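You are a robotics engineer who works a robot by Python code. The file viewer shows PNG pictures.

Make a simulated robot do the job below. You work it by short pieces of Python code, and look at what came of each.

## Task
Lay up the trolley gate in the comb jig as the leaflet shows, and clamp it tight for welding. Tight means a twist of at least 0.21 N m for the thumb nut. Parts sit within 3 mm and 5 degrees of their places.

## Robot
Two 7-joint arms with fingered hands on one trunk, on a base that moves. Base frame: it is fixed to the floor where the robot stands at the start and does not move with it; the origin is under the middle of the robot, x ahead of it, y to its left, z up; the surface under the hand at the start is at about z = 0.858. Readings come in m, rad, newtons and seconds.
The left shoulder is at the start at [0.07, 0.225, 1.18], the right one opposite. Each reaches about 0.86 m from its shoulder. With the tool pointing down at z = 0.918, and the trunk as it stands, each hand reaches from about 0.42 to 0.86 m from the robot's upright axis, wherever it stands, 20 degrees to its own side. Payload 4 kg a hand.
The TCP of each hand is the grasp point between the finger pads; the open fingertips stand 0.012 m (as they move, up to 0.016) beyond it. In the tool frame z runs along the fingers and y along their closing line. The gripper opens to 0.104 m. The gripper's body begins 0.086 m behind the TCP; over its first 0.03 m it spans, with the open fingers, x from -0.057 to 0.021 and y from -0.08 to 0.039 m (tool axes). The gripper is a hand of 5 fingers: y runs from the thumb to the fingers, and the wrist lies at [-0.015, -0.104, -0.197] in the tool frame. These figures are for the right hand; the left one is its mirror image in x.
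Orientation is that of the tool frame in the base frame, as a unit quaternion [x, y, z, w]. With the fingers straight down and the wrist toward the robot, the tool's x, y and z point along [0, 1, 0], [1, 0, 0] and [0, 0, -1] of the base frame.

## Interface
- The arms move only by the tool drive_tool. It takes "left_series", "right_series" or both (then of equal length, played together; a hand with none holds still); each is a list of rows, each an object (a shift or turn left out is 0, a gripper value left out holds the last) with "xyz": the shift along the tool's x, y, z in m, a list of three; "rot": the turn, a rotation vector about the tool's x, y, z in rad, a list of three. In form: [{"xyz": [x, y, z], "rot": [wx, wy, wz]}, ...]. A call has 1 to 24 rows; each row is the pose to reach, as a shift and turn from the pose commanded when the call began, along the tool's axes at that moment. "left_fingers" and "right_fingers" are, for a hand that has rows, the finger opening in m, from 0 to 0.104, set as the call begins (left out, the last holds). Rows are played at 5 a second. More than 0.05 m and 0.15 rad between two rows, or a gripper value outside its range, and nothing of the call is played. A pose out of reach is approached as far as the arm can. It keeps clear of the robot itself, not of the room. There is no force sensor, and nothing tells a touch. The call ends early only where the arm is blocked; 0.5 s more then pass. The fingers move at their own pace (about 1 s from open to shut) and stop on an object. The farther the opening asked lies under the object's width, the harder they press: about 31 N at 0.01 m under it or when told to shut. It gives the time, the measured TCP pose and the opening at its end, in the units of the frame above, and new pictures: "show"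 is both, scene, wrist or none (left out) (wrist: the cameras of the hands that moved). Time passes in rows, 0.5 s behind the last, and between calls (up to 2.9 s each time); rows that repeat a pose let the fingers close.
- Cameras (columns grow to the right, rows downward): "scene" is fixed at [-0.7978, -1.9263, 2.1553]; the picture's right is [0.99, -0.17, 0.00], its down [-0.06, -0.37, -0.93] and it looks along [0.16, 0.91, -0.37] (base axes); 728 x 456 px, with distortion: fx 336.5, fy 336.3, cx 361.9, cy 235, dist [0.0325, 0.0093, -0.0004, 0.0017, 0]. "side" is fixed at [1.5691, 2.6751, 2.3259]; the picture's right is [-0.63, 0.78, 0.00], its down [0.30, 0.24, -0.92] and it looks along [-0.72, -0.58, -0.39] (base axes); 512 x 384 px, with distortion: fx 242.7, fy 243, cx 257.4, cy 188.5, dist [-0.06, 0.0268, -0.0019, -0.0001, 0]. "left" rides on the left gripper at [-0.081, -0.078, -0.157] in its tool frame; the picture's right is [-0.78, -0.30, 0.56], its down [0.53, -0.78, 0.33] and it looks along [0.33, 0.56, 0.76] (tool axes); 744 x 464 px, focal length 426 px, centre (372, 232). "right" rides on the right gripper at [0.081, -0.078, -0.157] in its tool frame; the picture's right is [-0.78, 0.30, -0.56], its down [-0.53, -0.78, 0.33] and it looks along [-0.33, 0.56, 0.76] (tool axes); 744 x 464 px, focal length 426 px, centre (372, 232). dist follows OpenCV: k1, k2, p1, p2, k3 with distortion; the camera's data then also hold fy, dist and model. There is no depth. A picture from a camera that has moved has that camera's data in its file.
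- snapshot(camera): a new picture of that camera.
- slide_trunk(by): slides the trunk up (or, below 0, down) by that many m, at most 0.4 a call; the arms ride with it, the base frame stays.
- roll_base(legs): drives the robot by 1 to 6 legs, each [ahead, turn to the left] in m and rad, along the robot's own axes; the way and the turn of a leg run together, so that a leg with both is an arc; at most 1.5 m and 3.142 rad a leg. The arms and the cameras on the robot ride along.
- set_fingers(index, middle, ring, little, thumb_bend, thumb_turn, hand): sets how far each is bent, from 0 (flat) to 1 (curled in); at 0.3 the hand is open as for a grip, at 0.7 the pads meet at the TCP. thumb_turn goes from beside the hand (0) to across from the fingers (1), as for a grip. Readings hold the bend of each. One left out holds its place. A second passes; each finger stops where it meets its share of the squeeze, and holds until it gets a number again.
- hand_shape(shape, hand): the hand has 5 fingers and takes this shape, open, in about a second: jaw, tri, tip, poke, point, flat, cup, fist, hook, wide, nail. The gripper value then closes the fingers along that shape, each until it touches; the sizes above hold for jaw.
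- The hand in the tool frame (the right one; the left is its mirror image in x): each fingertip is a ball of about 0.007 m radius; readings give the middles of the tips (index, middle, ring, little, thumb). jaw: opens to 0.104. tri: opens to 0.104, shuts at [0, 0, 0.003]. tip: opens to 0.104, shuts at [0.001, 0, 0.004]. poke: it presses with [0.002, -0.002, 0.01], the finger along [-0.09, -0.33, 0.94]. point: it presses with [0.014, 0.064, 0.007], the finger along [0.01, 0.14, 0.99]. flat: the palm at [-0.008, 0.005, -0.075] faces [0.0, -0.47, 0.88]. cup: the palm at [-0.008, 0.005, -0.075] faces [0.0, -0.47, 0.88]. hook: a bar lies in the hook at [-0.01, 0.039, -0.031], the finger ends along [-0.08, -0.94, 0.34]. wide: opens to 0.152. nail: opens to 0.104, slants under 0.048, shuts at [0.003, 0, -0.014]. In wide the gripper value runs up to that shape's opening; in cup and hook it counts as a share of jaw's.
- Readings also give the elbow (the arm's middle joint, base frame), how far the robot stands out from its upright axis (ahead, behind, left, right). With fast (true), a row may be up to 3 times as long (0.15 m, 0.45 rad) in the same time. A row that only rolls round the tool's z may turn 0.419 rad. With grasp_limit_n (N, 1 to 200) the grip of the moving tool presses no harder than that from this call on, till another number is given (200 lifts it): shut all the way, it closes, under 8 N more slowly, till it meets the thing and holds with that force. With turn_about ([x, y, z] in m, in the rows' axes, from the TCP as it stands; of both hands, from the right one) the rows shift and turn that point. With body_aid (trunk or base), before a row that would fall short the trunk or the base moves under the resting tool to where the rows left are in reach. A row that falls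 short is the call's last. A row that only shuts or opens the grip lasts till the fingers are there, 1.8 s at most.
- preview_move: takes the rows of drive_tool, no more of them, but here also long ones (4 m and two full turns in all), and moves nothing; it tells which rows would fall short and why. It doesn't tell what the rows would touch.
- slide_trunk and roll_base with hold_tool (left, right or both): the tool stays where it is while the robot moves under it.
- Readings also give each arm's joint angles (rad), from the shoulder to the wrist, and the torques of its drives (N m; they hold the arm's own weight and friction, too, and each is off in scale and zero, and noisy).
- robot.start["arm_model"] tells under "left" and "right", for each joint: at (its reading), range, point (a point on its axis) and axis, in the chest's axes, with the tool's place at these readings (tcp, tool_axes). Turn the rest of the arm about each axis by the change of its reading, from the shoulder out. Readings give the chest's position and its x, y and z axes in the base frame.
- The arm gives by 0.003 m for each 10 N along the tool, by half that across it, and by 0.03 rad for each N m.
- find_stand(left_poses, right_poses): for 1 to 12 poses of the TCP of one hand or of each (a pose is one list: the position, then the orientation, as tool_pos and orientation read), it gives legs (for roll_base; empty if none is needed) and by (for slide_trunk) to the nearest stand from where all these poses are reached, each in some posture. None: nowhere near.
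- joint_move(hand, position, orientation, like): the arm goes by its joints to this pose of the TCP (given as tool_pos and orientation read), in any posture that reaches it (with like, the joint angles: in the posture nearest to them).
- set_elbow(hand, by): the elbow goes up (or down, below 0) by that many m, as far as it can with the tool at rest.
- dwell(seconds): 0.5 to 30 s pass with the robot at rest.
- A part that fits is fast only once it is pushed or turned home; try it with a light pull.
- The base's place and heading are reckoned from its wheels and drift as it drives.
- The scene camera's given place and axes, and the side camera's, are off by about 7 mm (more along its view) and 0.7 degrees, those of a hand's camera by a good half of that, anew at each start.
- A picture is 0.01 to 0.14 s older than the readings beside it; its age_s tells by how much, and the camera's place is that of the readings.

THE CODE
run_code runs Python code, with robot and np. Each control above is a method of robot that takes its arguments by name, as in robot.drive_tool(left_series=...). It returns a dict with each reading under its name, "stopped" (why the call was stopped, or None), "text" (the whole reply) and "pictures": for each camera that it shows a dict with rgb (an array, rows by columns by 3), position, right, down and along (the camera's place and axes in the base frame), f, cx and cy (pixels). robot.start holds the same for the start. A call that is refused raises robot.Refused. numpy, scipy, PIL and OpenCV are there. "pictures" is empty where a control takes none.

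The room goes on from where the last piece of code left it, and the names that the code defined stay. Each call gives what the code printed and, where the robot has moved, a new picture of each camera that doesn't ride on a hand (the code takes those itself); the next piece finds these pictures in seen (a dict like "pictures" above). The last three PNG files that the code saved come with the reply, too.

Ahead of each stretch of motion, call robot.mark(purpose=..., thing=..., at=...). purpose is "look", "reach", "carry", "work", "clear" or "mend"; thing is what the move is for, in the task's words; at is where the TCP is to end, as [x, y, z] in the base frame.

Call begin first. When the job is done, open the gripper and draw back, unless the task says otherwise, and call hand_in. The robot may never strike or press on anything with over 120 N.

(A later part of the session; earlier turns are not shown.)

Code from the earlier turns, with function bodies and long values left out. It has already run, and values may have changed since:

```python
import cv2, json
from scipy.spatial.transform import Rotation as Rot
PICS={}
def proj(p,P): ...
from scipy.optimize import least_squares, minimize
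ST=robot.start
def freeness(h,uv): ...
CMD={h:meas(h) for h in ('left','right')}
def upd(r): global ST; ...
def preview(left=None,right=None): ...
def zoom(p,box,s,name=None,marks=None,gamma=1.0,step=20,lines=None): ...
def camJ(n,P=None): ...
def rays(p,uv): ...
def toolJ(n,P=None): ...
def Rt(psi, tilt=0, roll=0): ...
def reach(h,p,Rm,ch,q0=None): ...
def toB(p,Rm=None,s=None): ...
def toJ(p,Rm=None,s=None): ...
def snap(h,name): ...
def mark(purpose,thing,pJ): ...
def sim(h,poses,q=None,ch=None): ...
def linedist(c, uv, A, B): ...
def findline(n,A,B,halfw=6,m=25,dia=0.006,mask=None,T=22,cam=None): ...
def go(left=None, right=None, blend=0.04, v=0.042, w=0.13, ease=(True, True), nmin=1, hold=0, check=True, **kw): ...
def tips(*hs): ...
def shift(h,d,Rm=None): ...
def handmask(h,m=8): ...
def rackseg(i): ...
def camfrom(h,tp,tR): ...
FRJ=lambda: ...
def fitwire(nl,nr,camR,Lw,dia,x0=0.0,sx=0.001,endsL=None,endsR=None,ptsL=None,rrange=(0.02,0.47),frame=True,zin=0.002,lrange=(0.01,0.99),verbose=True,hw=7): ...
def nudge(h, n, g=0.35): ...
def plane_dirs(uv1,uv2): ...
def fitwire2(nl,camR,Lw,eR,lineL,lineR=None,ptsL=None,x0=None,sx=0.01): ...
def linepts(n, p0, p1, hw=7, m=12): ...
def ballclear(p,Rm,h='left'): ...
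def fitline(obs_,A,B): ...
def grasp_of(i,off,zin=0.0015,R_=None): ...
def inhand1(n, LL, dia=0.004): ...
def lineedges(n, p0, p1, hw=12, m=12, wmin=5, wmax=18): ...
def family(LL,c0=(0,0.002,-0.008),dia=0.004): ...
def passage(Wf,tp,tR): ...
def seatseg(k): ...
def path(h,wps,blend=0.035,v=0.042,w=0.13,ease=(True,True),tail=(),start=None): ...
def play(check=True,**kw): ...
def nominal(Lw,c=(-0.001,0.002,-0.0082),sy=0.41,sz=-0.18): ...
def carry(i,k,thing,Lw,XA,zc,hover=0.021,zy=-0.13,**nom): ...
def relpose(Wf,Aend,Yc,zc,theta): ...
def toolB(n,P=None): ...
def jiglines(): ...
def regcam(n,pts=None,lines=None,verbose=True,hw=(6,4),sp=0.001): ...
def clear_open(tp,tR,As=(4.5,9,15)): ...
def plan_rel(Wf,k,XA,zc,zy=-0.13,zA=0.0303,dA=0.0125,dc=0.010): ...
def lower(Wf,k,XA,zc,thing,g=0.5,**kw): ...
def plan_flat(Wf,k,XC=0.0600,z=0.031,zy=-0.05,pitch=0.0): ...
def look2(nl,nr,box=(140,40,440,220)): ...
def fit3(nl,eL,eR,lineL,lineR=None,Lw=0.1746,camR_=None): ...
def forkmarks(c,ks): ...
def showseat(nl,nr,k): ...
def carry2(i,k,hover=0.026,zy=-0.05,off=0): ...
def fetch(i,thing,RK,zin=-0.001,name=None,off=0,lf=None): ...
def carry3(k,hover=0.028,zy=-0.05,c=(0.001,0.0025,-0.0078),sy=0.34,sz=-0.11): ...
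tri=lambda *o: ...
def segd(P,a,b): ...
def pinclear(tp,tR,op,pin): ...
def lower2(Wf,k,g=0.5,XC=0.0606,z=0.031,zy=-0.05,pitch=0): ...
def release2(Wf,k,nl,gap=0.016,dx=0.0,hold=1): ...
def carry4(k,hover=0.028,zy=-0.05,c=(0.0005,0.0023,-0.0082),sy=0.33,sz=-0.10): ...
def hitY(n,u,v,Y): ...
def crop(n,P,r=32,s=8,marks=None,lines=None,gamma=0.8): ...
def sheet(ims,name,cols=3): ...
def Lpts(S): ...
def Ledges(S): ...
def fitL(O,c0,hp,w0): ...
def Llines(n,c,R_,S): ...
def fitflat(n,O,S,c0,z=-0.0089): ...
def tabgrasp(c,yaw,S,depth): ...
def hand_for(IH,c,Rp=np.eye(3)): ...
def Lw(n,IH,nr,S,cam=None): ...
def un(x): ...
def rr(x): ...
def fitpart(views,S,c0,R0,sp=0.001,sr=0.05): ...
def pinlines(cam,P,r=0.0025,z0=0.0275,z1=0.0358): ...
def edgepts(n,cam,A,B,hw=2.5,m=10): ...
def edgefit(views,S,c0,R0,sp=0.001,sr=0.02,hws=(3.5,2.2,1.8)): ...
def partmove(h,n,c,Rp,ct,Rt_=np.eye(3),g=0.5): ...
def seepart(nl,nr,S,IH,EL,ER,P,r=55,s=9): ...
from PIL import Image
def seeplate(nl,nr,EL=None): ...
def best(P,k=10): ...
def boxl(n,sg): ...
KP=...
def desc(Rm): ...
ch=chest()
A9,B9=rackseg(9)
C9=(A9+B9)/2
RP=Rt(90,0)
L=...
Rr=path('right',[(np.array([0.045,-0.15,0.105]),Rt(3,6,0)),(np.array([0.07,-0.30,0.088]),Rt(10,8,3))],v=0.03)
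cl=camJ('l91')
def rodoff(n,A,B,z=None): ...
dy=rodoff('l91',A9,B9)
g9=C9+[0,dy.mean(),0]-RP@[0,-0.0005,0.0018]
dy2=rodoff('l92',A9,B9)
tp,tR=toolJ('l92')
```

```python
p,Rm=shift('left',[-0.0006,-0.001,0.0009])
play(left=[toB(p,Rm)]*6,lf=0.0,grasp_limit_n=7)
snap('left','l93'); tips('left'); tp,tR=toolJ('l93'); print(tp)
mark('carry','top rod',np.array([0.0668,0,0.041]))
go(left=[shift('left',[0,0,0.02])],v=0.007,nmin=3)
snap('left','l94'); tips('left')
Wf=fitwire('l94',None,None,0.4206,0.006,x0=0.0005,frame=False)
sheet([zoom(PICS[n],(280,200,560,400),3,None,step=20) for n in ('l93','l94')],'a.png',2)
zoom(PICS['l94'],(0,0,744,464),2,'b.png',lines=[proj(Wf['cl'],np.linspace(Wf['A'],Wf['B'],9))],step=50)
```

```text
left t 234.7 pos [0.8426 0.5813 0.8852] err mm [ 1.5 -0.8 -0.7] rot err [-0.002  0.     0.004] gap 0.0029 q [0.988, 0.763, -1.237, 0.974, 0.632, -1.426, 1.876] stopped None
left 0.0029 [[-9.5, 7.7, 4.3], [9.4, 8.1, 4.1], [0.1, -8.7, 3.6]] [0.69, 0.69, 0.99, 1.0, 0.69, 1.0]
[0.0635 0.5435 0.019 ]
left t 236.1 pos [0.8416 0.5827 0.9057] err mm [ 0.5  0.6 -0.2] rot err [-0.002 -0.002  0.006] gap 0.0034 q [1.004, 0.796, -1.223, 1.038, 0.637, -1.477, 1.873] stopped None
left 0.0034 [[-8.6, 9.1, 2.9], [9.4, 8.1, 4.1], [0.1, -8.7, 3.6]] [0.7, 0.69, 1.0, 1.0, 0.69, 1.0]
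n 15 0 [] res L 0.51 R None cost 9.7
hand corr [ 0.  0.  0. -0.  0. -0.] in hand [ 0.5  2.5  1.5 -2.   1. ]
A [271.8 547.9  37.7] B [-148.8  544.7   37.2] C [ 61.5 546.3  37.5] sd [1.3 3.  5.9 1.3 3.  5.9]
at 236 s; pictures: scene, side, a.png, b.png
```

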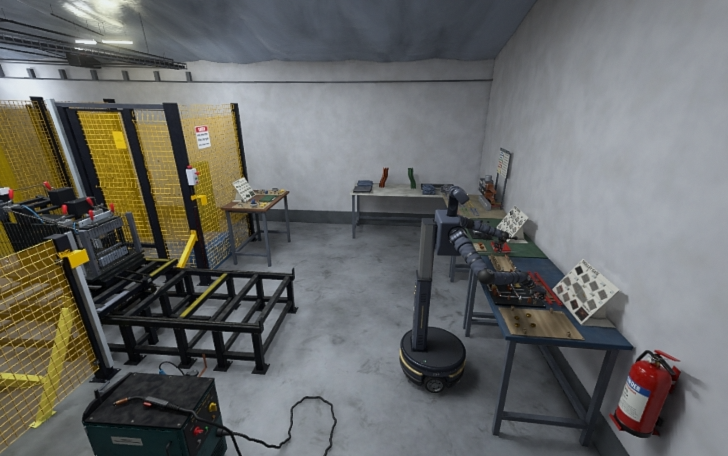

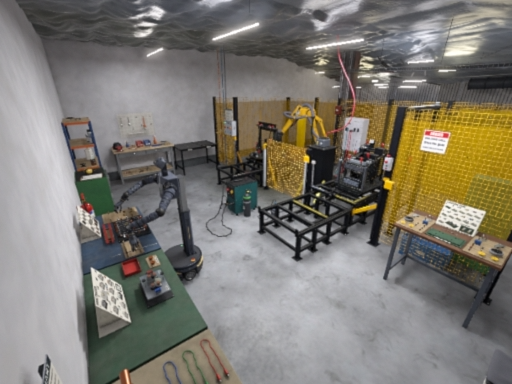

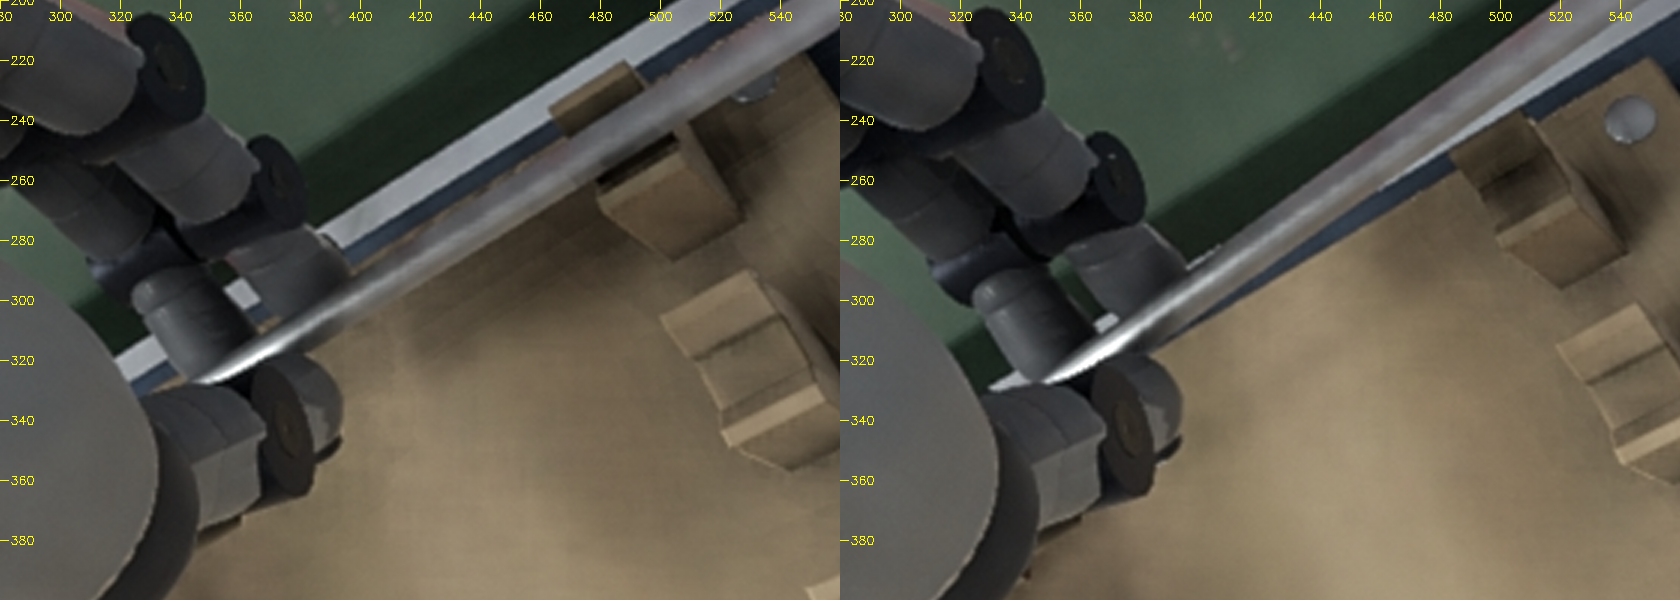

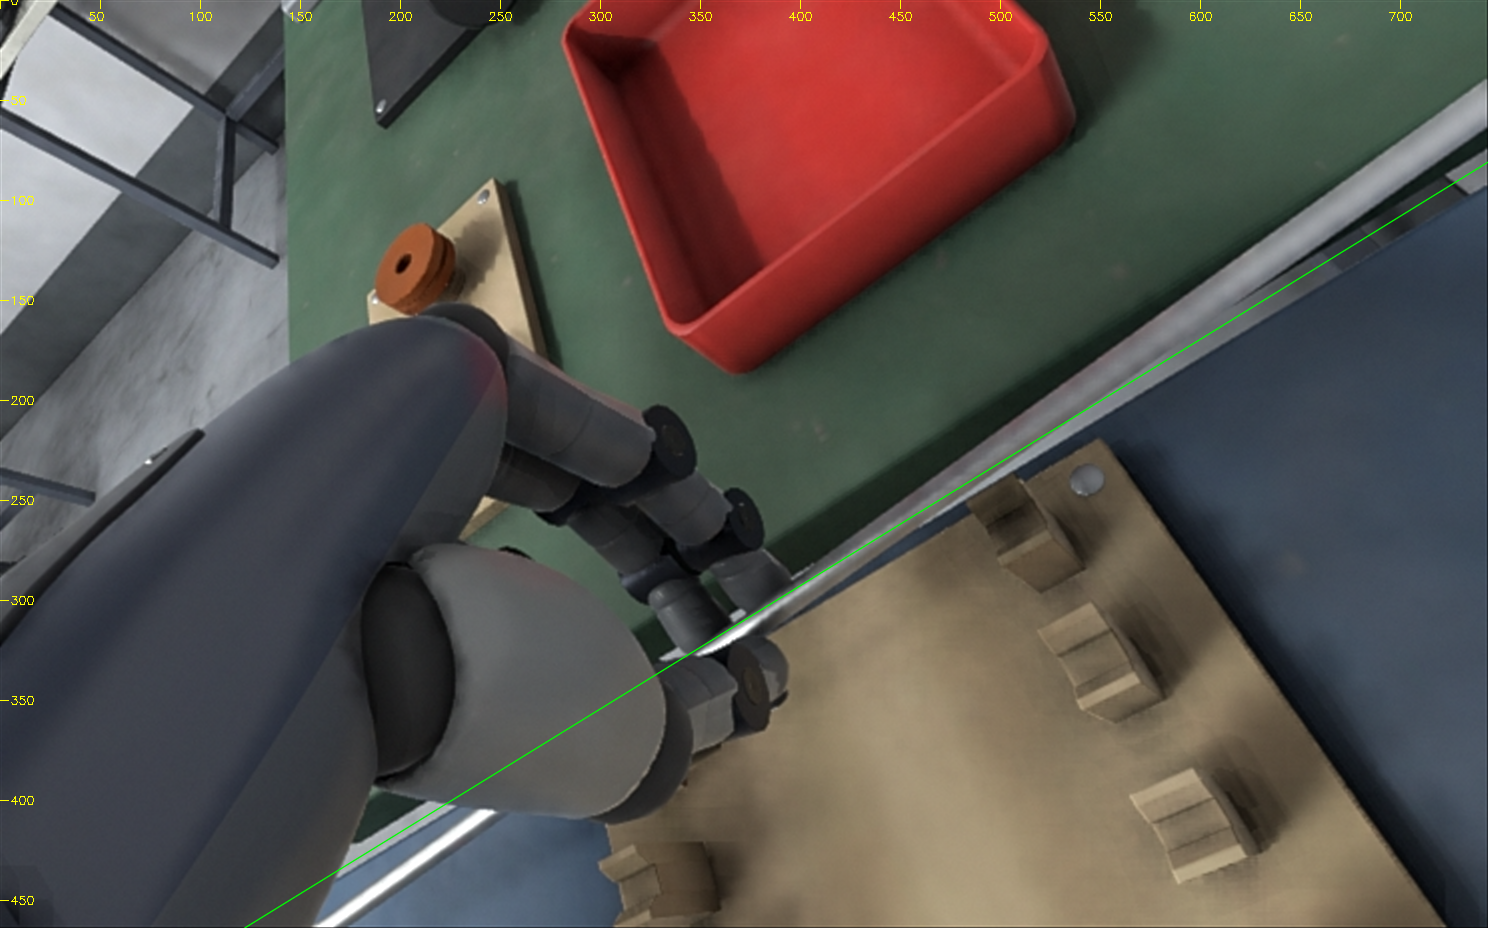

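```python
def rodedges(n,segs,hw=16):
    # segs: pixel segments roughly on the rod's axis; returns two silhouettes
    im=np.asarray(PICS[n]['rgb']).astype(np.float32); prof=[]
    for a,b,m in segs:
        a=np.array(a,float);b=np.array(b,float); d=(b-a)/np.linalg.norm(b-a); nn=np.array([-d[1],d[0]])
        for t in np.linspace(0,1,m):
            s=np.arange(-hw,hw,0.1); al=np.arange(-4,4.1,1); P_=(a+(b-a)*t+s[:,None,None]*nn+al[None,:,None]*d).astype(np.float32)
            prof.append((a+(b-a)*t,nn,s,cv2.remap(im,P_[...,0],P_[...,1],cv2.INTER_CUBIC).mean(1)))
    return prof
prof=rodedges('l94',[((170,460),(235,417),3),((420,276),(730,60),8)])
for c_,nn,s,pr in prof:
    g=np.linalg.norm(np.gradient(pr,axis=0),axis=1); 
    from scipy.signal import find_peaks
    pk,_=find_peaks(cv2.GaussianBlur(g[:,None],(1,9),0)[:,0],height=1.2,distance=15); print(c_.round(),[(round(s[i],1),round(float(g[i]),1)) for i in pk])
sheet([zoom(PICS['l94'],b,5,None,step=20,gamma=0.8) for b in ((140,380,290,464),(380,200,530,310),(594,30,744,160))],'a.png',2)
```

```text
[170. 460.] [(np.float64(-13.7), 2.0), (np.float64(-6.6), 1.4), (np.float64(-4.6), 13.0), (np.float64(1.0), 16.3), (np.float64(6.1), 4.7)]
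[202. 438.] [(np.float64(-15.8), 4.2), (np.float64(-6.1), 12.0), (np.float64(-0.5), 15.8), (np.float64(3.9), 4.3)]
[235. 417.] [(np.float64(-15.7), 9.3), (np.float64(-14.0), 4.4), (np.float64(-7.4), 11.8), (np.float64(-1.9), 15.8), (np.float64(2.9), 3.3)]
[420. 276.] [(np.float64(-3.2), 6.7), (np.float64(2.7), 4.8), (np.float64(5.2), 3.1), (np.float64(7.5), 1.8), (np.float64(12.0), 6.5)]
[464. 245.] [(np.float64(-4.1), 8.2), (np.float64(2.6), 3.0), (np.float64(7.1), 1.8), (np.float64(11.4), 8.1), (np.float64(13.2), 13.3)]
[509. 214.] [(np.float64(-5.0), 9.4), (np.float64(1.7), 1.5), (np.float64(6.7), 1.5), (np.float64(11.3), 6.6), (np.float64(14.9), 1.5)]
[553. 183.] [(np.float64(-5.9), 10.4), (np.float64(6.7), 1.4), (np.float64(11.2), 4.7)]
[597. 153.] [(np.float64(-15.6), 1.3), (np.float64(-13.2), 1.5), (np.float64(-6.8), 10.9)]
[641. 122.] [(np.float64(-9.7), 1.4), (np.float64(-7.7), 12.2), (np.float64(7.1), 1.5), (np.float64(10.9), 11.4), (np.float64(12.9), 8.1)]
[686.  91.] [(np.float64(-11.6), 1.5), (np.float64(-8.5), 11.5), (np.float64(6.7), 1.6), (np.float64(10.6), 11.1)]
[730.  60.] [(np.float64(-9.4), 10.5), (np.float64(6.5), 1.7), (np.float64(10.4), 11.0)]
at 236 s; pictures: a.png
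```

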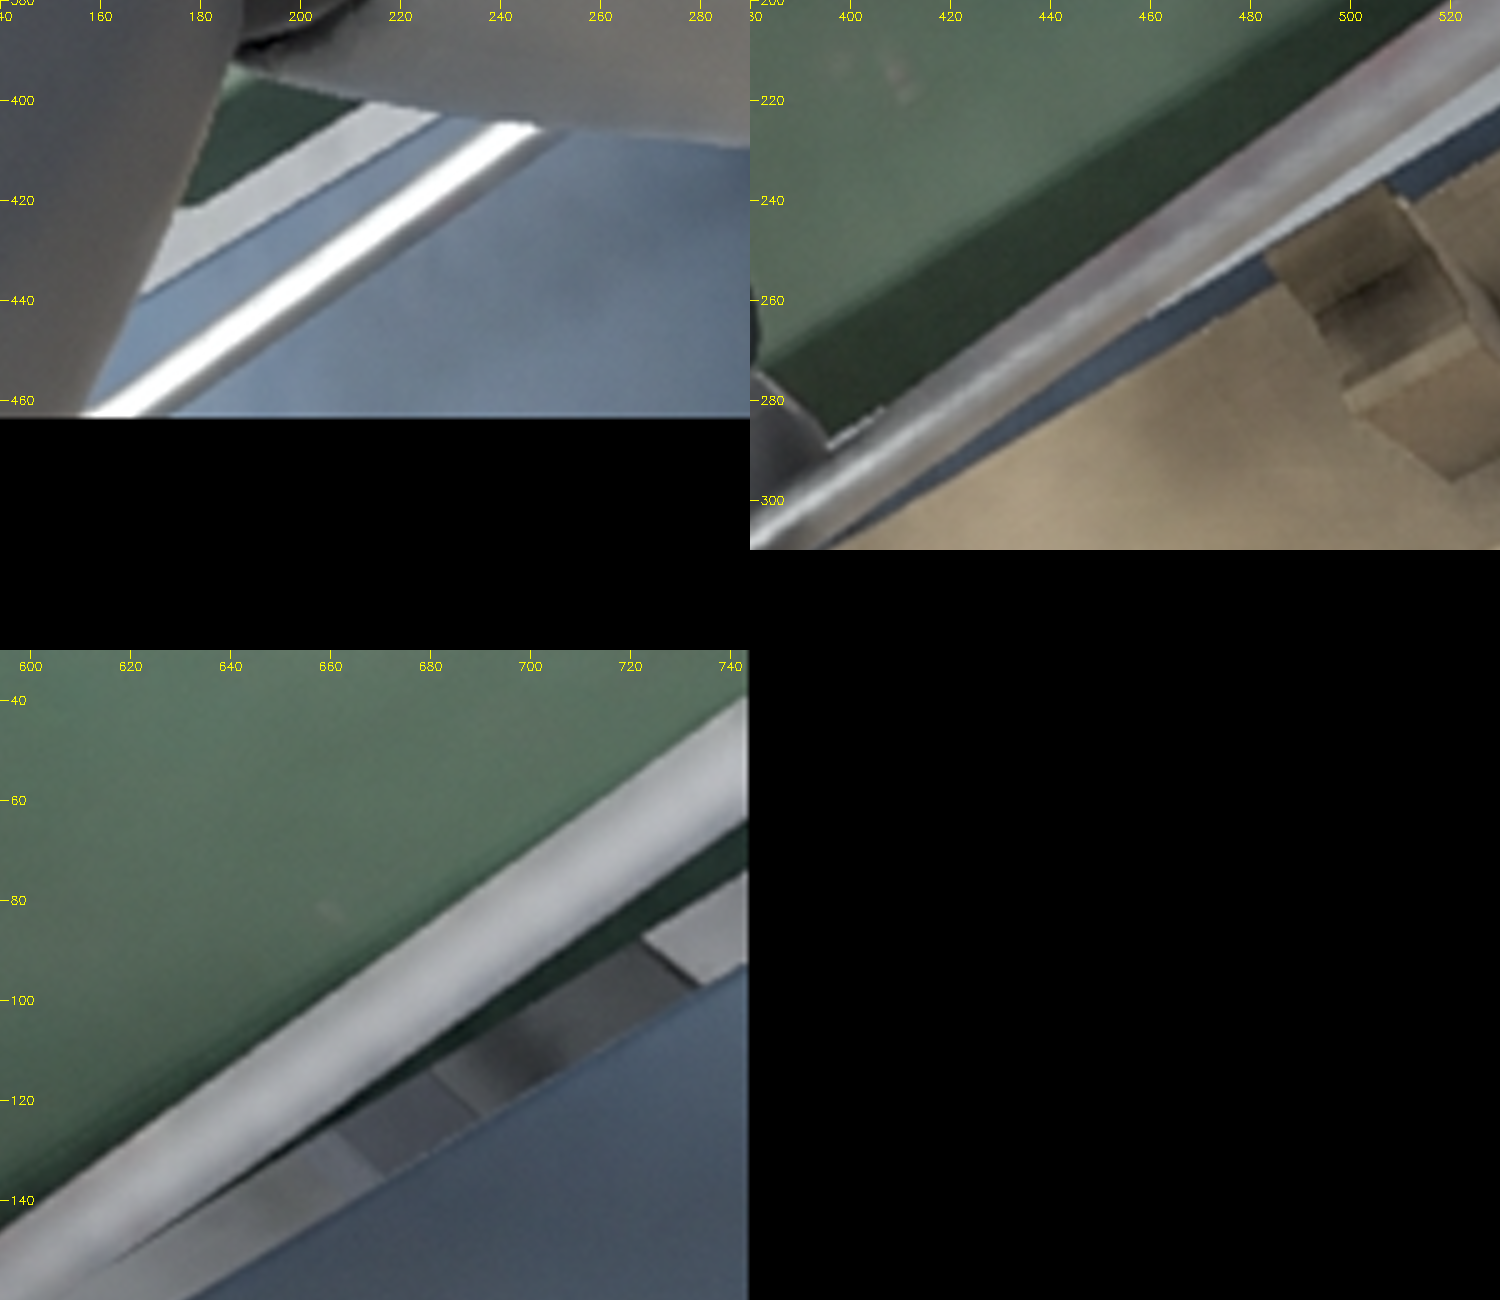

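```python
def silh(n,a,b,m=24,w0=7.6,w1=10,hw=2.5):
    im=np.asarray(PICS[n]['rgb']).astype(np.float32); a=np.array(a,float);b=np.array(b,float); d=(b-a)/np.linalg.norm(b-a); nn=np.array([-d[1],d[0]]); o={-1:[],1:[]}
    for t in np.linspace(0,1,m):
        w=w0+(w1-w0)*t
        for sg in (-1,1):
            s=sg*w+np.arange(-hw-1,hw+1,0.1); al=np.arange(-3,3.1,1); c_=a+(b-a)*t; P_=(c_+s[:,None,None]*nn+al[None,:,None]*d).astype(np.float32)
            pr=cv2.remap(im,P_[...,0],P_[...,1],cv2.INTER_CUBIC).mean(1); g=np.linalg.norm(pr[10:]-pr[:-10],axis=1); ss=s[5:-5]; i=np.argmax(g)
            if g[i]>15 and 0<i<len(g)-1:
                ww=np.maximum(g-0.7*g[i],0)*(abs(ss-ss[i])<1.2); o[sg].append(c_+nn*(ww@ss)/ww.sum())
    return {k:np.array(v) for k,v in o.items()}
def cyl(cam,uv,A,d):
    r_=np.array([rays(cam,u) for u in uv]); n_=np.cross(r_,d); n_/=np.linalg.norm(n_,axis=1)[:,None]; return n_@(A-cam['position'])
camT0=camfrom('left',np.zeros(3),np.eye(3))
def fitsil(S,free_r=False,r0=0.003,z0=0.002,sz=0.001,pitch=None):
    def rr(x):
        d=np.array([1,x[2],x[3]]); d/=np.linalg.norm(d); A=np.array([0,x[0],x[1]])
        e=[(np.abs(cyl(camT0,S[k],A,d))-x[4])/0.0001 for k in S]
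        return np.r_[np.concatenate(e),(x[1]-z0)/sz*3,(x[4]-r0)/(1e-3 if free_r else 2e-5)*3,0 if pitch is None else (x[3]-pitch)/0.001]
    cen=np.vstack(list(S.values())); s0=least_squares(lambda x:cyl(camT0,cen,np.array([0,x[0],z0]),np.array([1,x[1],0])),[0,0],x_scale=[.001,.01])
    s=least_squares(rr,[s0.x[0],z0,s0.x[1],0,r0],x_scale=[.001,.001,.01,.01,.0001],loss='soft_l1'); print('y,z,yaw,pitch,r',(s.x*1000).round(2),round(s.cost,1)); return s.x
def axis_px(n,A,B,u0,u1):
    c=camJ(n); p,q=proj(c,A*0.6+B*0.4),proj(c,A*0.2+B*0.8); f=lambda u:(u,p[1]+(q[1]-p[1])*(u-p[0])/(q[0]-p[0])); return f(u0),f(u1)
S92=silh('l92',*axis_px('l92',A9+[0,dy2[0],0],B9+[0,dy2[1],0],410,735)); x92=fitsil(S92,free_r=True,z0=0.0011); 
S94=silh('l94',(422.5,279.6),(730.3,60.4)); x94=fitsil(S94,r0=x92[4]); fitsil(S94,r0=x92[4],pitch=0)
```

```text
y,z,yaw,pitch,r [-1.89  1.09 10.12 17.5   3.  ] 12.3
y,z,yaw,pitch,r [  0.24   1.9  -30.61  84.35   3.  ] 15.1
y,z,yaw,pitch,r [ -2.89  -4.07 -74.67   0.41   3.02] 37.4
at 236 s; pictures: none, as the robot has not moved
```

```python
def align(a,b):
    a=a/np.linalg.norm(a); b=b/np.linalg.norm(b); w=np.cross(a,b); s=np.linalg.norm(w)
    return Rot.from_rotvec(w/max(s,1e-12)*np.arctan2(s,a@b)).as_matrix()
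d9=np.array([1,-0.037,0.07]); c9=np.array([0.0005,0.0002,0.0019])
Rc=align(d9,np.array([1.,0,0]))
RH=Rt(0,-18)@Rc; pH=np.array([0.0668,0,0.078])-RH@c9
p0,Rm=toJ(*CMD['left'])
L=path('left',[(np.array([0.062,0.535,0.105]),Rt(88,0)@Rc),(np.array([0.065,0.25,0.112]),Rt(38,-8)@Rc),(np.array([0.0668,0.02,0.108]),Rt(2,-18)@Rc),(pH,RH)],blend=0.04,v=0.036,w=0.10)
print(len(L),sim('left',L))
play(left=L)
snap('left','l95'); snap('right','r80'); cl=regcam('l95'); cr=regcam('r80'); tips('left')
tp,tR=toolJ('l95'); A=tp+tR@(c9-d9/np.linalg.norm(d9)*0.2103); B=tp+tR@(c9+d9/np.linalg.norm(d9)*0.2103)
zoom(PICS['l95'],(0,0,744,464),2,'a.png',lines=[proj(cl,np.linspace(A,B,9))],step=50)
zoom(PICS['r80'],(0,0,400,400),2.5,'b.png',lines=[proj(cr,np.linspace(A,(A+B)/2,9))],step=50)
```

```text
19 (array([0.48, 0.41, 0.38, 0.38, 0.38, 0.39, 0.41, 0.42, 0.44, 0.46, 0.48, 0.5 , 0.52, 0.54, 0.57, 0.6 , 0.58, 0.51, 0.48]), array([ 1.26,  0.08, -1.55,  1.16,  0.97, -1.32,  1.06]))
left t 240.5 pos [0.7068 0.0567 0.9467] err mm [1.4 1.1 0.4] rot err [-0.003  0.003  0.   ] gap 0.0037 q [1.173, 0.077, -1.398, 1.157, 0.848, -1.393, 0.991] stopped None
l95 corr [-0.7 -0.3  0.4 -0.3  0.2  0.1] lines [(11, -0.2), (14, -0.0), (10, -0.1), (25, 0.3), (16, -0.5)] pts []
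r80 corr [ 0.2  0.5 -0.2 -0.2 -0.  -0.2] lines [(7, -0.1), (11, -0.2), (6, -1.9)] pts []
left 0.0037 [[-8.2, 8.2, 2.5], [8.3, 7.8, 3.5], [0.8, -7.8, 3.1]] [0.7, 0.69, 1.0, 1.0, 0.69, 1.0]
at 240 s; pictures: scene, side, a.png, b.png
```

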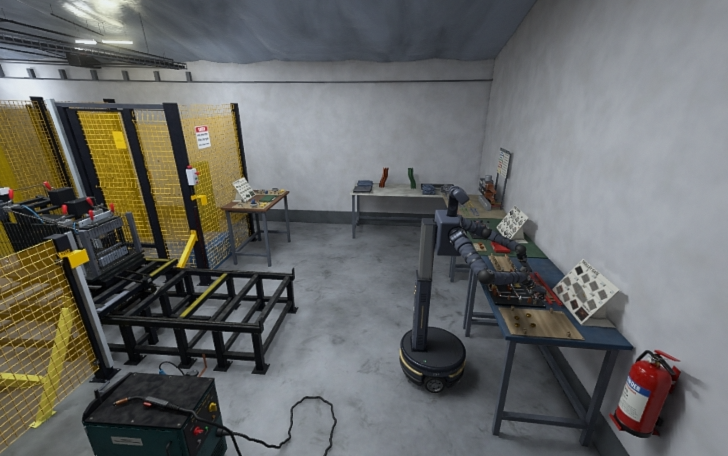

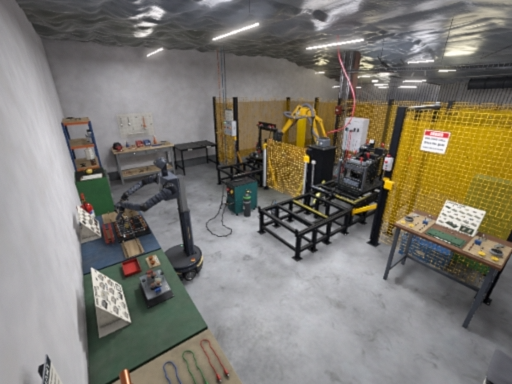

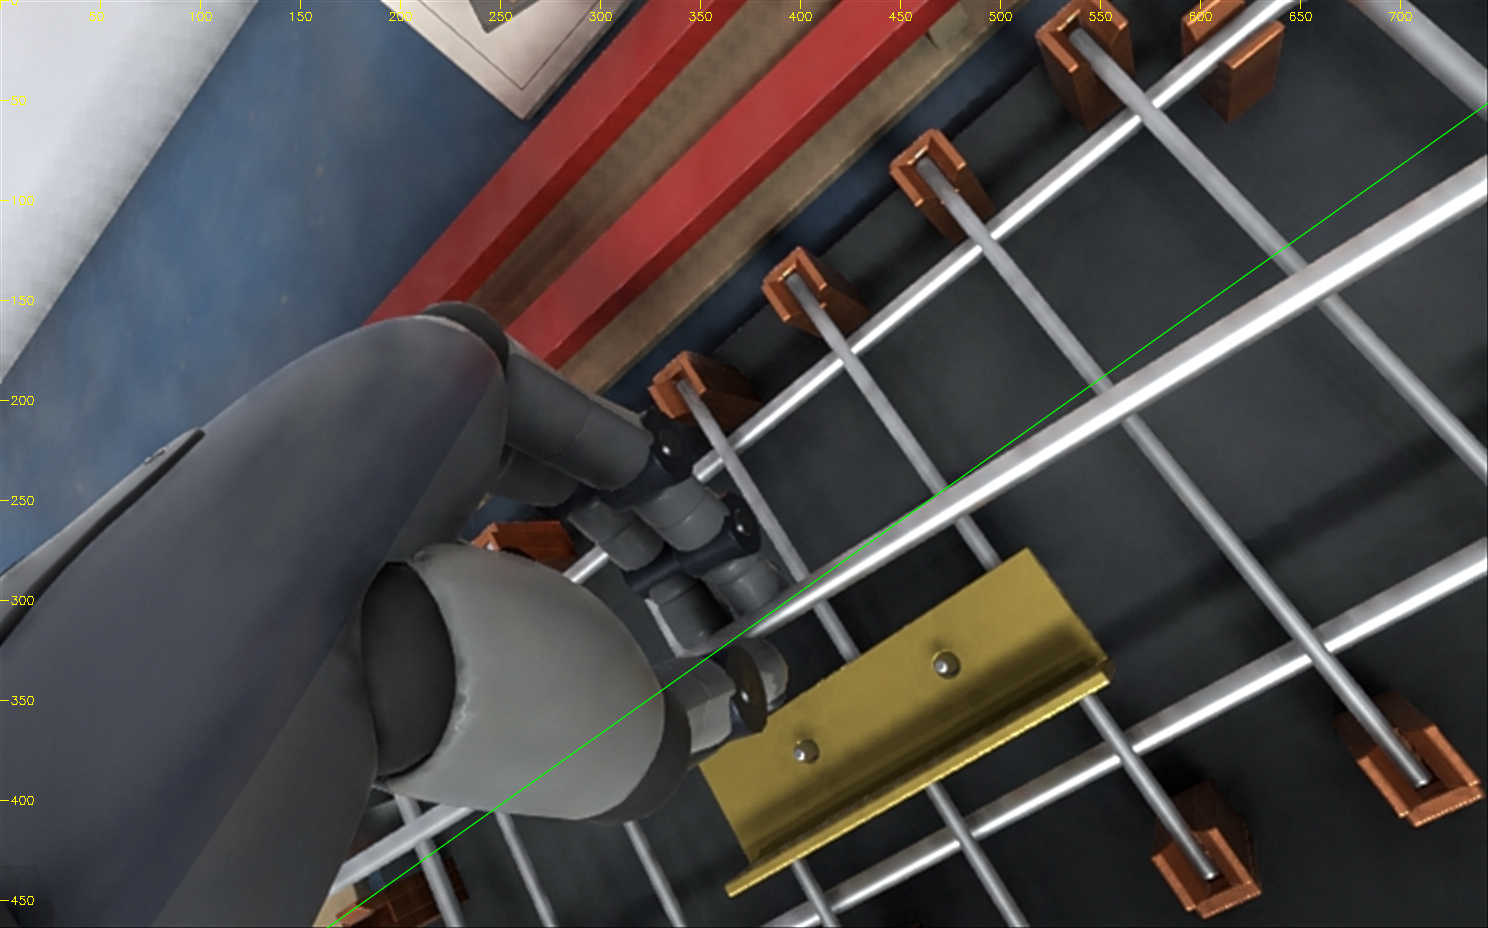

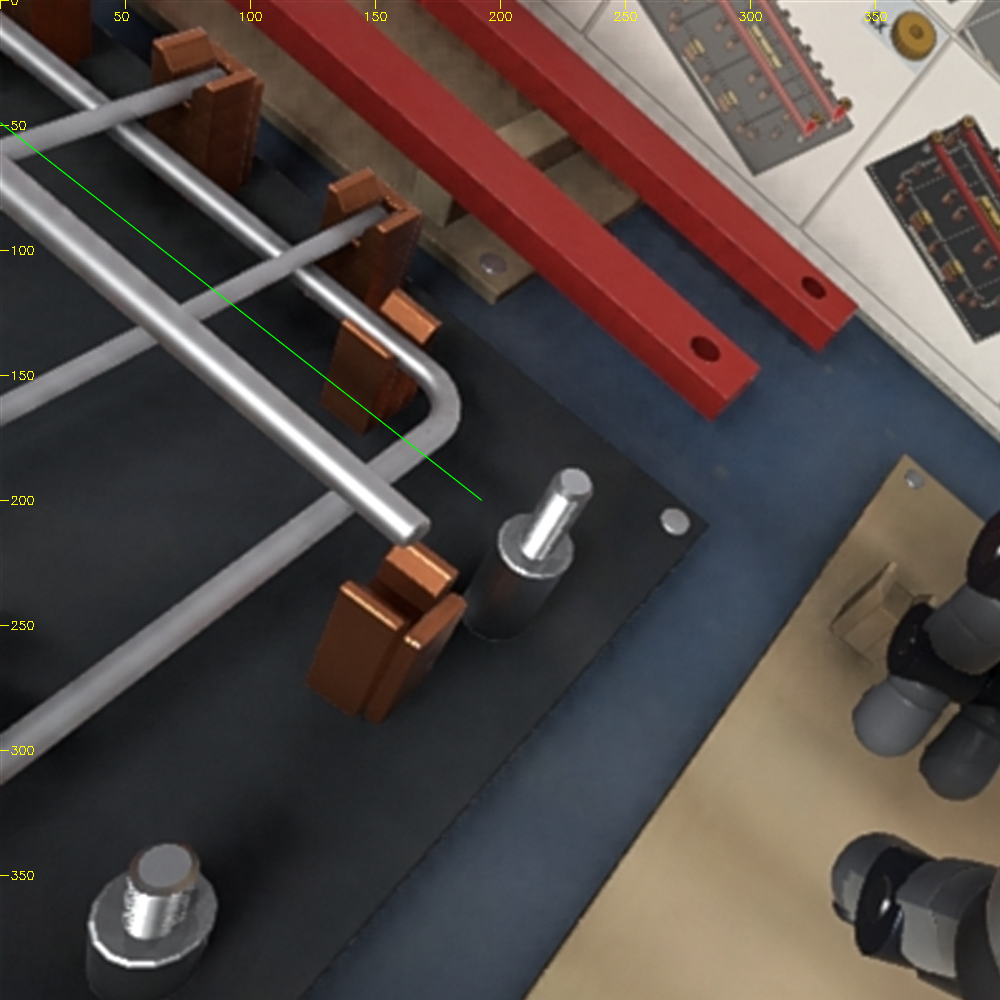

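```python
sheet([zoom(PICS['r80'],b,10,None,step=10,gamma=0.9) for b in ((135,185,195,265),(200,175,260,255),(35,325,95,405))],'a.png',3)
cr=camJ('r80')
for P in ([0.0027,-0.2152,0.0575],[0.0987,-0.2152,0.0575],[0.0027,-0.2152,0.0313],[0.0987,-0.2152,0.0313],[0.0752,-0.1982,0.0423],[0.0752,-0.2102,0.0423],[0.0584,-0.1982,0.0415],[0.0584,-0.2102,0.0415],[0.06,-0.215,0.038],[0.0736,-0.215,0.038],[0.06,-0.2117,0.038],[0.0736,-0.2117,0.038]): print(P,proj(cr,np.array(P)).round(1))
```

```text
[0.0027, -0.2152, 0.0575] [ 66.5 348.9]
[0.0987, -0.2152, 0.0575] [230.5 194.5]
[0.0027, -0.2152, 0.0313] [ 62.1 367.7]
[0.0987, -0.2152, 0.0313] [214.6 219.8]
[0.0752, -0.1982, 0.0423] [162.8 215.1]
[0.0752, -0.2102, 0.0423] [183.5 231. ]
[0.0584, -0.1982, 0.0415] [136.6 237.7]
[0.0584, -0.2102, 0.0415] [158.7 254.2]
[0.06, -0.215, 0.038] [168.1 261.6]
[0.0736, -0.215, 0.038] [187.2 243.2]
[0.06, -0.2117, 0.038] [162.2 257.2]
[0.0736, -0.2117, 0.038] [181.6 239. ]
at 240 s; pictures: a.png
```

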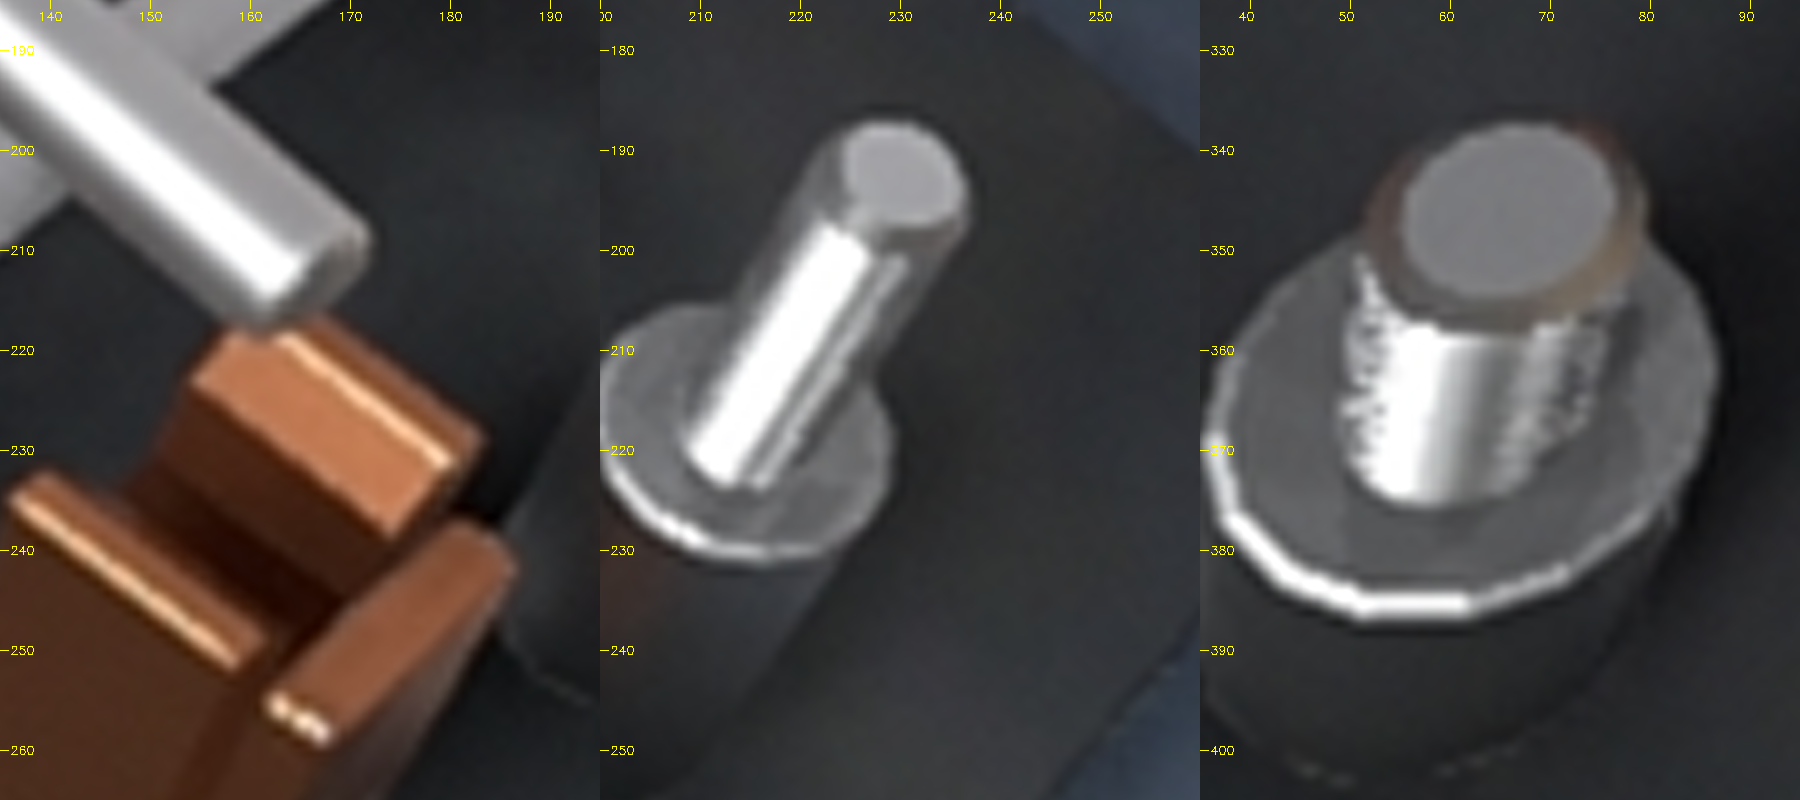

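```python
PTR=[([0.0027,-0.2152,0.0575],(66.2,346.0)),([0.0987,-0.2152,0.0575],(230.2,192.3)),([0.0027,-0.2152,0.0313],(61.3,365.7)),([0.0987,-0.2152,0.0313],(214.2,218.0)),([0.0752,-0.2102,0.0423],(183.5,229)),([0.0584,-0.1982,0.0415],(135.7,235.5)),([0.0584,-0.2102,0.0415],(158.5,252.2)),([0.06,-0.215,0.038],(167.7,259.5)),([0.0736,-0.215,0.038],(186.8,241.5))]
cr=regcam('r80',pts=[(np.array(a),np.array(b)) for a,b in PTR]); camR9=cr
def fitrod(nl,camR,SL,SR,eR,Lw=0.421):
    tp,tR=toolJ(nl); cl=camJ(nl)
    def model(x):
        d=tR@np.array([1,x[3],x[4]]); d/=np.linalg.norm(d); C=tp+tR@x[:3]; return C,d
    def rr(x):
        C,d=model(x); e=[(x[:3]-[0.0005,0,0.002])/[0.003,0.002,0.002]]
        for cam,S in ((cl,SL),(camR,SR)):
            for k in S:
                if len(S[k]): e.append((np.abs(cyl(cam,S[k],C,d))-0.003)/0.0002*np.sqrt(3/len(S[k])))
        if eR is not None: e.append((proj(camR,C-d*Lw/2)-eR)/0.6)
        return np.concatenate(e)
    mid=lambda S:np.vstack(list(S.values()))
    s0=least_squares(lambda x:np.r_[cyl(cl,mid(SL),*model(x))*1000,cyl(camR,mid(SR),*model(x))*1000,(x[:3]-[0.0005,0,0.002])*1000],[0,0,0.002,0,0],x_scale=[.001]*3+[.01]*2)
    s=least_squares(rr,s0.x,x_scale=[.001]*3+[.01]*2,loss='soft_l1'); C,d=model(s.x)
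    print('cost',round(s.cost,1),'in hand',(s.x*1000).round(1),'R end',((C-d*Lw/2)*1000).round(1),'C',(C*1000).round(1),'L end',((C+d*Lw/2)*1000).round(1)); return dict(A=C-d*Lw/2,B=C+d*Lw/2,tp=tp,tR=tR,x=s.x)
SL=silh('l95',(410,291),(735,93)); SR=silh('r80',(6,77),(160,205),w0=8,w1=7.3)
print({k:len(v) for k,v in SL.items()},{k:len(v) for k,v in SR.items()})
Wf=fitrod('l95',cr,SL,SR,(167.2,212.6))
zoom(PICS['l95'],(0,0,744,464),2,'a.png',lines=[proj(camJ('l95'),np.linspace(Wf['A'],Wf['B'],9))],step=50,marks=np.vstack(list(SL.values())))
zoom(PICS['r80'],(0,40,220,280),4,'b.png',lines=[proj(cr,np.linspace(Wf['A'],(Wf['A']+Wf['B'])/2,9))],step=50,marks=np.vstack(list(SR.values())))
```

```text
r80 corr [-0.4 -0.2 -0.4  1.4 -0.5 -1.2] lines [(7, -0.6), (11, -1.6), (6, -0.6)] pts [[0.1, 0.3], [-0.3, 0.5], [0.6, -0.2], [-0.0, 0.3], [-0.5, 0.3], [0.5, 0.4], [-0.2, 0.2], [0.0, 0.3], [-0.0, 0.1]]
{-1: 24, 1: 24} {-1: 23, 1: 16}
cost 35.2 in hand [ 1.9  3.   6.4 31.2 72.3] R end [  54.9 -207.8   79.6] C [68.5  2.2 74.2] L end [ 82.  212.2  68.7]
at 240 s; pictures: a.png, b.png
```

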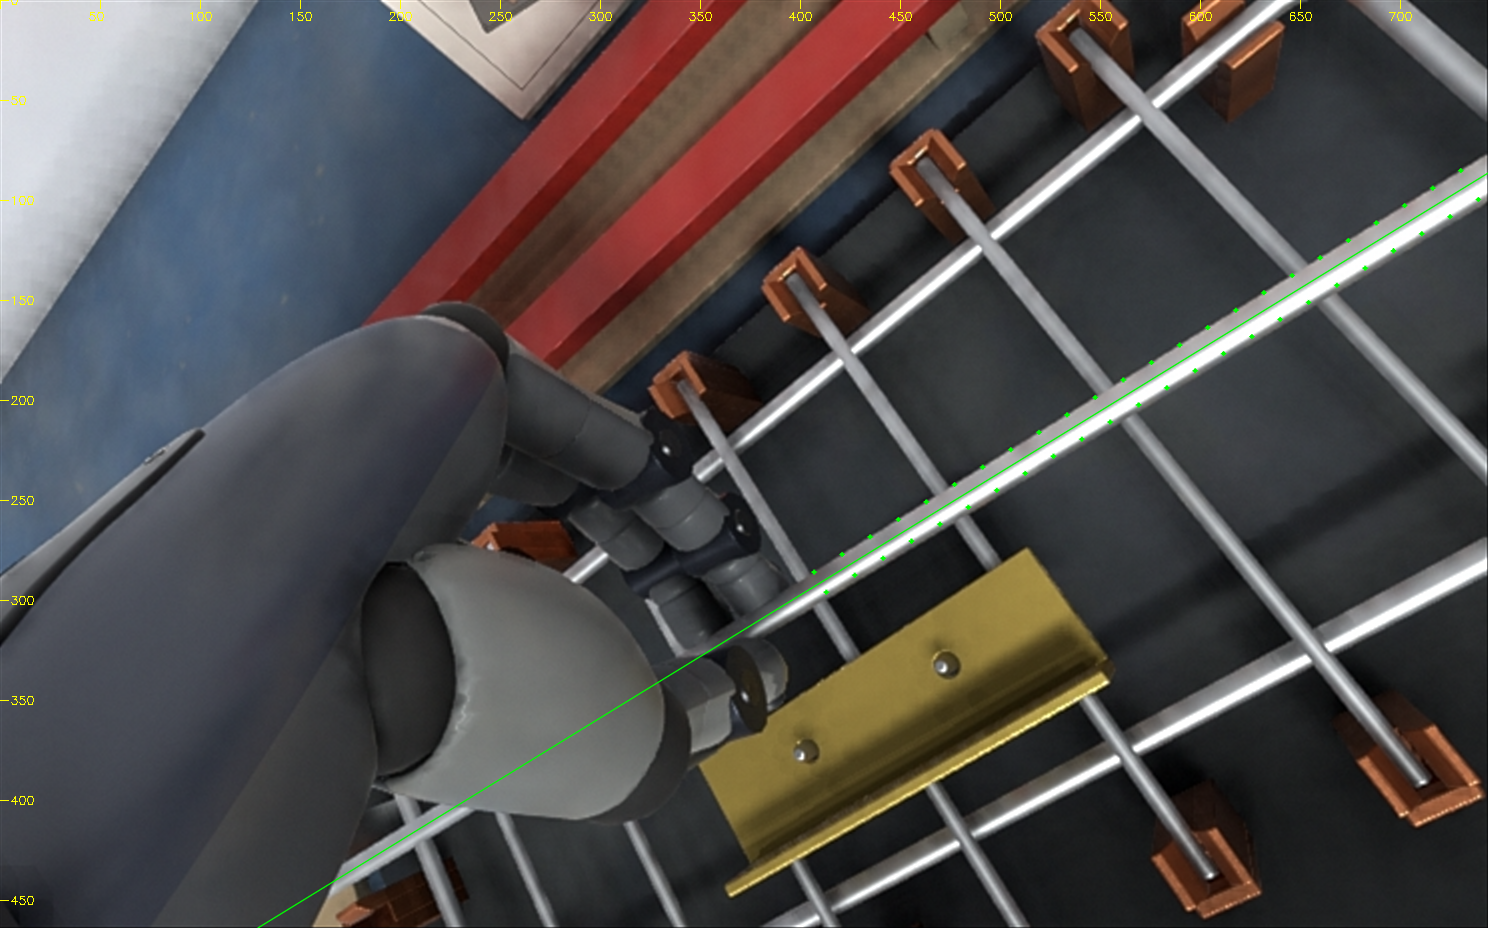

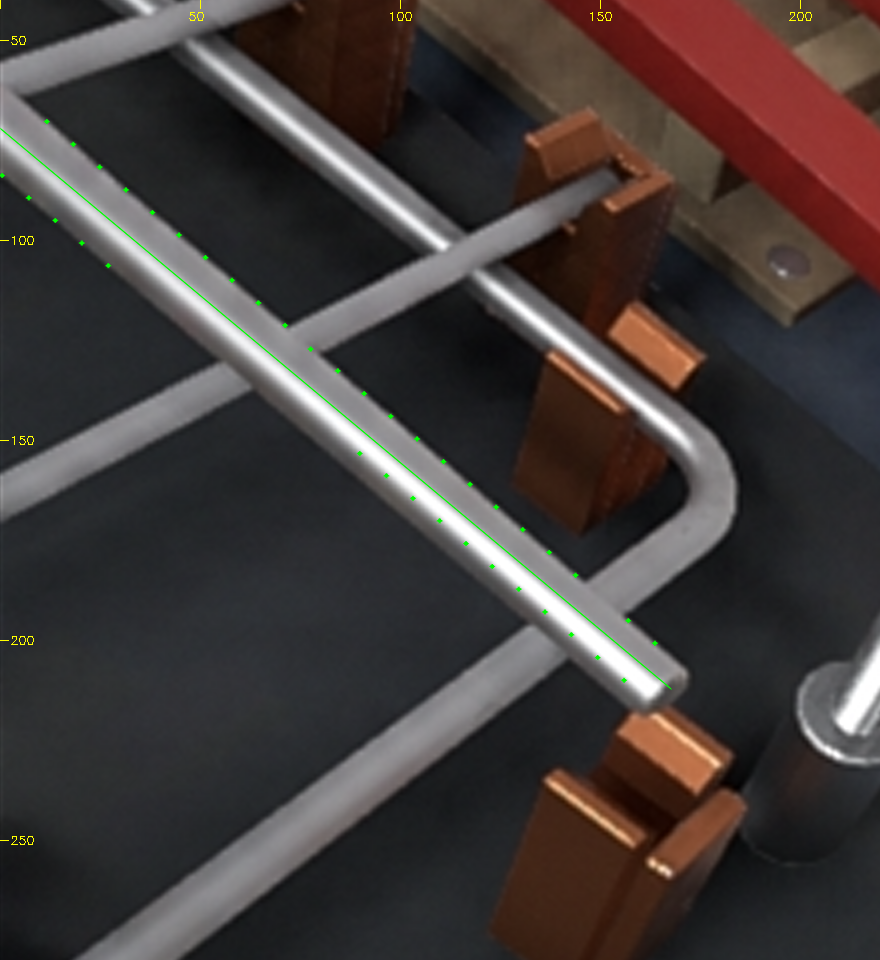

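```python
def fitrod(nl,nr,camR,A,B,eR,Lw=0.421,show=True,rR=0.3):
    tp,tR=toolJ(nl); cl=camJ(nl)
    def model(x):
        d=tR@np.array([1,x[3],x[4]]); d/=np.linalg.norm(d); C=tp+tR@x[:3]; return C-d*Lw/2,C+d*Lw/2
    d=tR.T@(B-A); x=np.r_[tR.T@((A+B)/2-tp),d[1]/d[0],d[2]/d[0]]
    for hw in (6,3):
        A,B=model(x)
        uL=findline(nl,A,B,halfw=hw,m=90,mask=handmask('left',10),cam=cl); uR=findline(nr,A+(B-A)*0.035,A+(B-A)*rR,halfw=hw,m=30,cam=camR)
        def rr(x):
            A,B=model(x); e=[(x[:3]-[0.0005,0,0.002])/[0.003,0.001,0.001],linedist(cl,uL,A,B)/0.4*np.sqrt(3/len(uL)),linedist(camR,uR,A,B)/0.4*np.sqrt(3/len(uR))]
            if eR is not None: e.append((proj(camR,A)-eR)/0.6)
            return np.concatenate(e)
        s=least_squares(rr,x,x_scale=[.001]*3+[.01]*2,loss='soft_l1'); x=s.x
    A,B=model(x); Cov=np.linalg.inv(s.jac.T@s.jac); Jm=np.array([(np.r_[model(x+1e-6*np.eye(5)[i])]-np.r_[A,B])/1e-6 for i in range(5)]).T
    print('cost',round(s.cost,1),len(uL),len(uR),'in hand',(x*1000).round(1),'\nR end',(A*1000).round(1),'C',((A+B)*500).round(1),'L end',(B*1000).round(1),'sd',(np.sqrt(np.diag(Jm@Cov@Jm.T))*1000).round(1))
    if show:
        zoom(PICS[nl],(130,40,744,464),2,'a.png',lines=[proj(cl,np.linspace(A,B,9))],step=50,marks=uL)
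        zoom(PICS[nr],(80,150,220,280),7,'b.png',lines=[proj(camR,np.linspace(A,(A+B)/2,9))],step=10,marks=uR)
    return dict(A=A,B=B,tp=tp,tR=tR,x=x)
Wf=fitrod('l95','r80',cr,Wf['A'],Wf['B'],(167.2,212.6))
```

```text
cost 6.8 37 16 in hand [ 2.2  0.5  2.3 19.9 49.2] 
R end [  54.5 -207.9   79. ] C [67.3  2.2 78.9] L end [ 80.1 212.4  78.8] sd [0.3 0.4 0.5 0.5 0.4 2.2]
at 240 s; pictures: a.png, b.png
```

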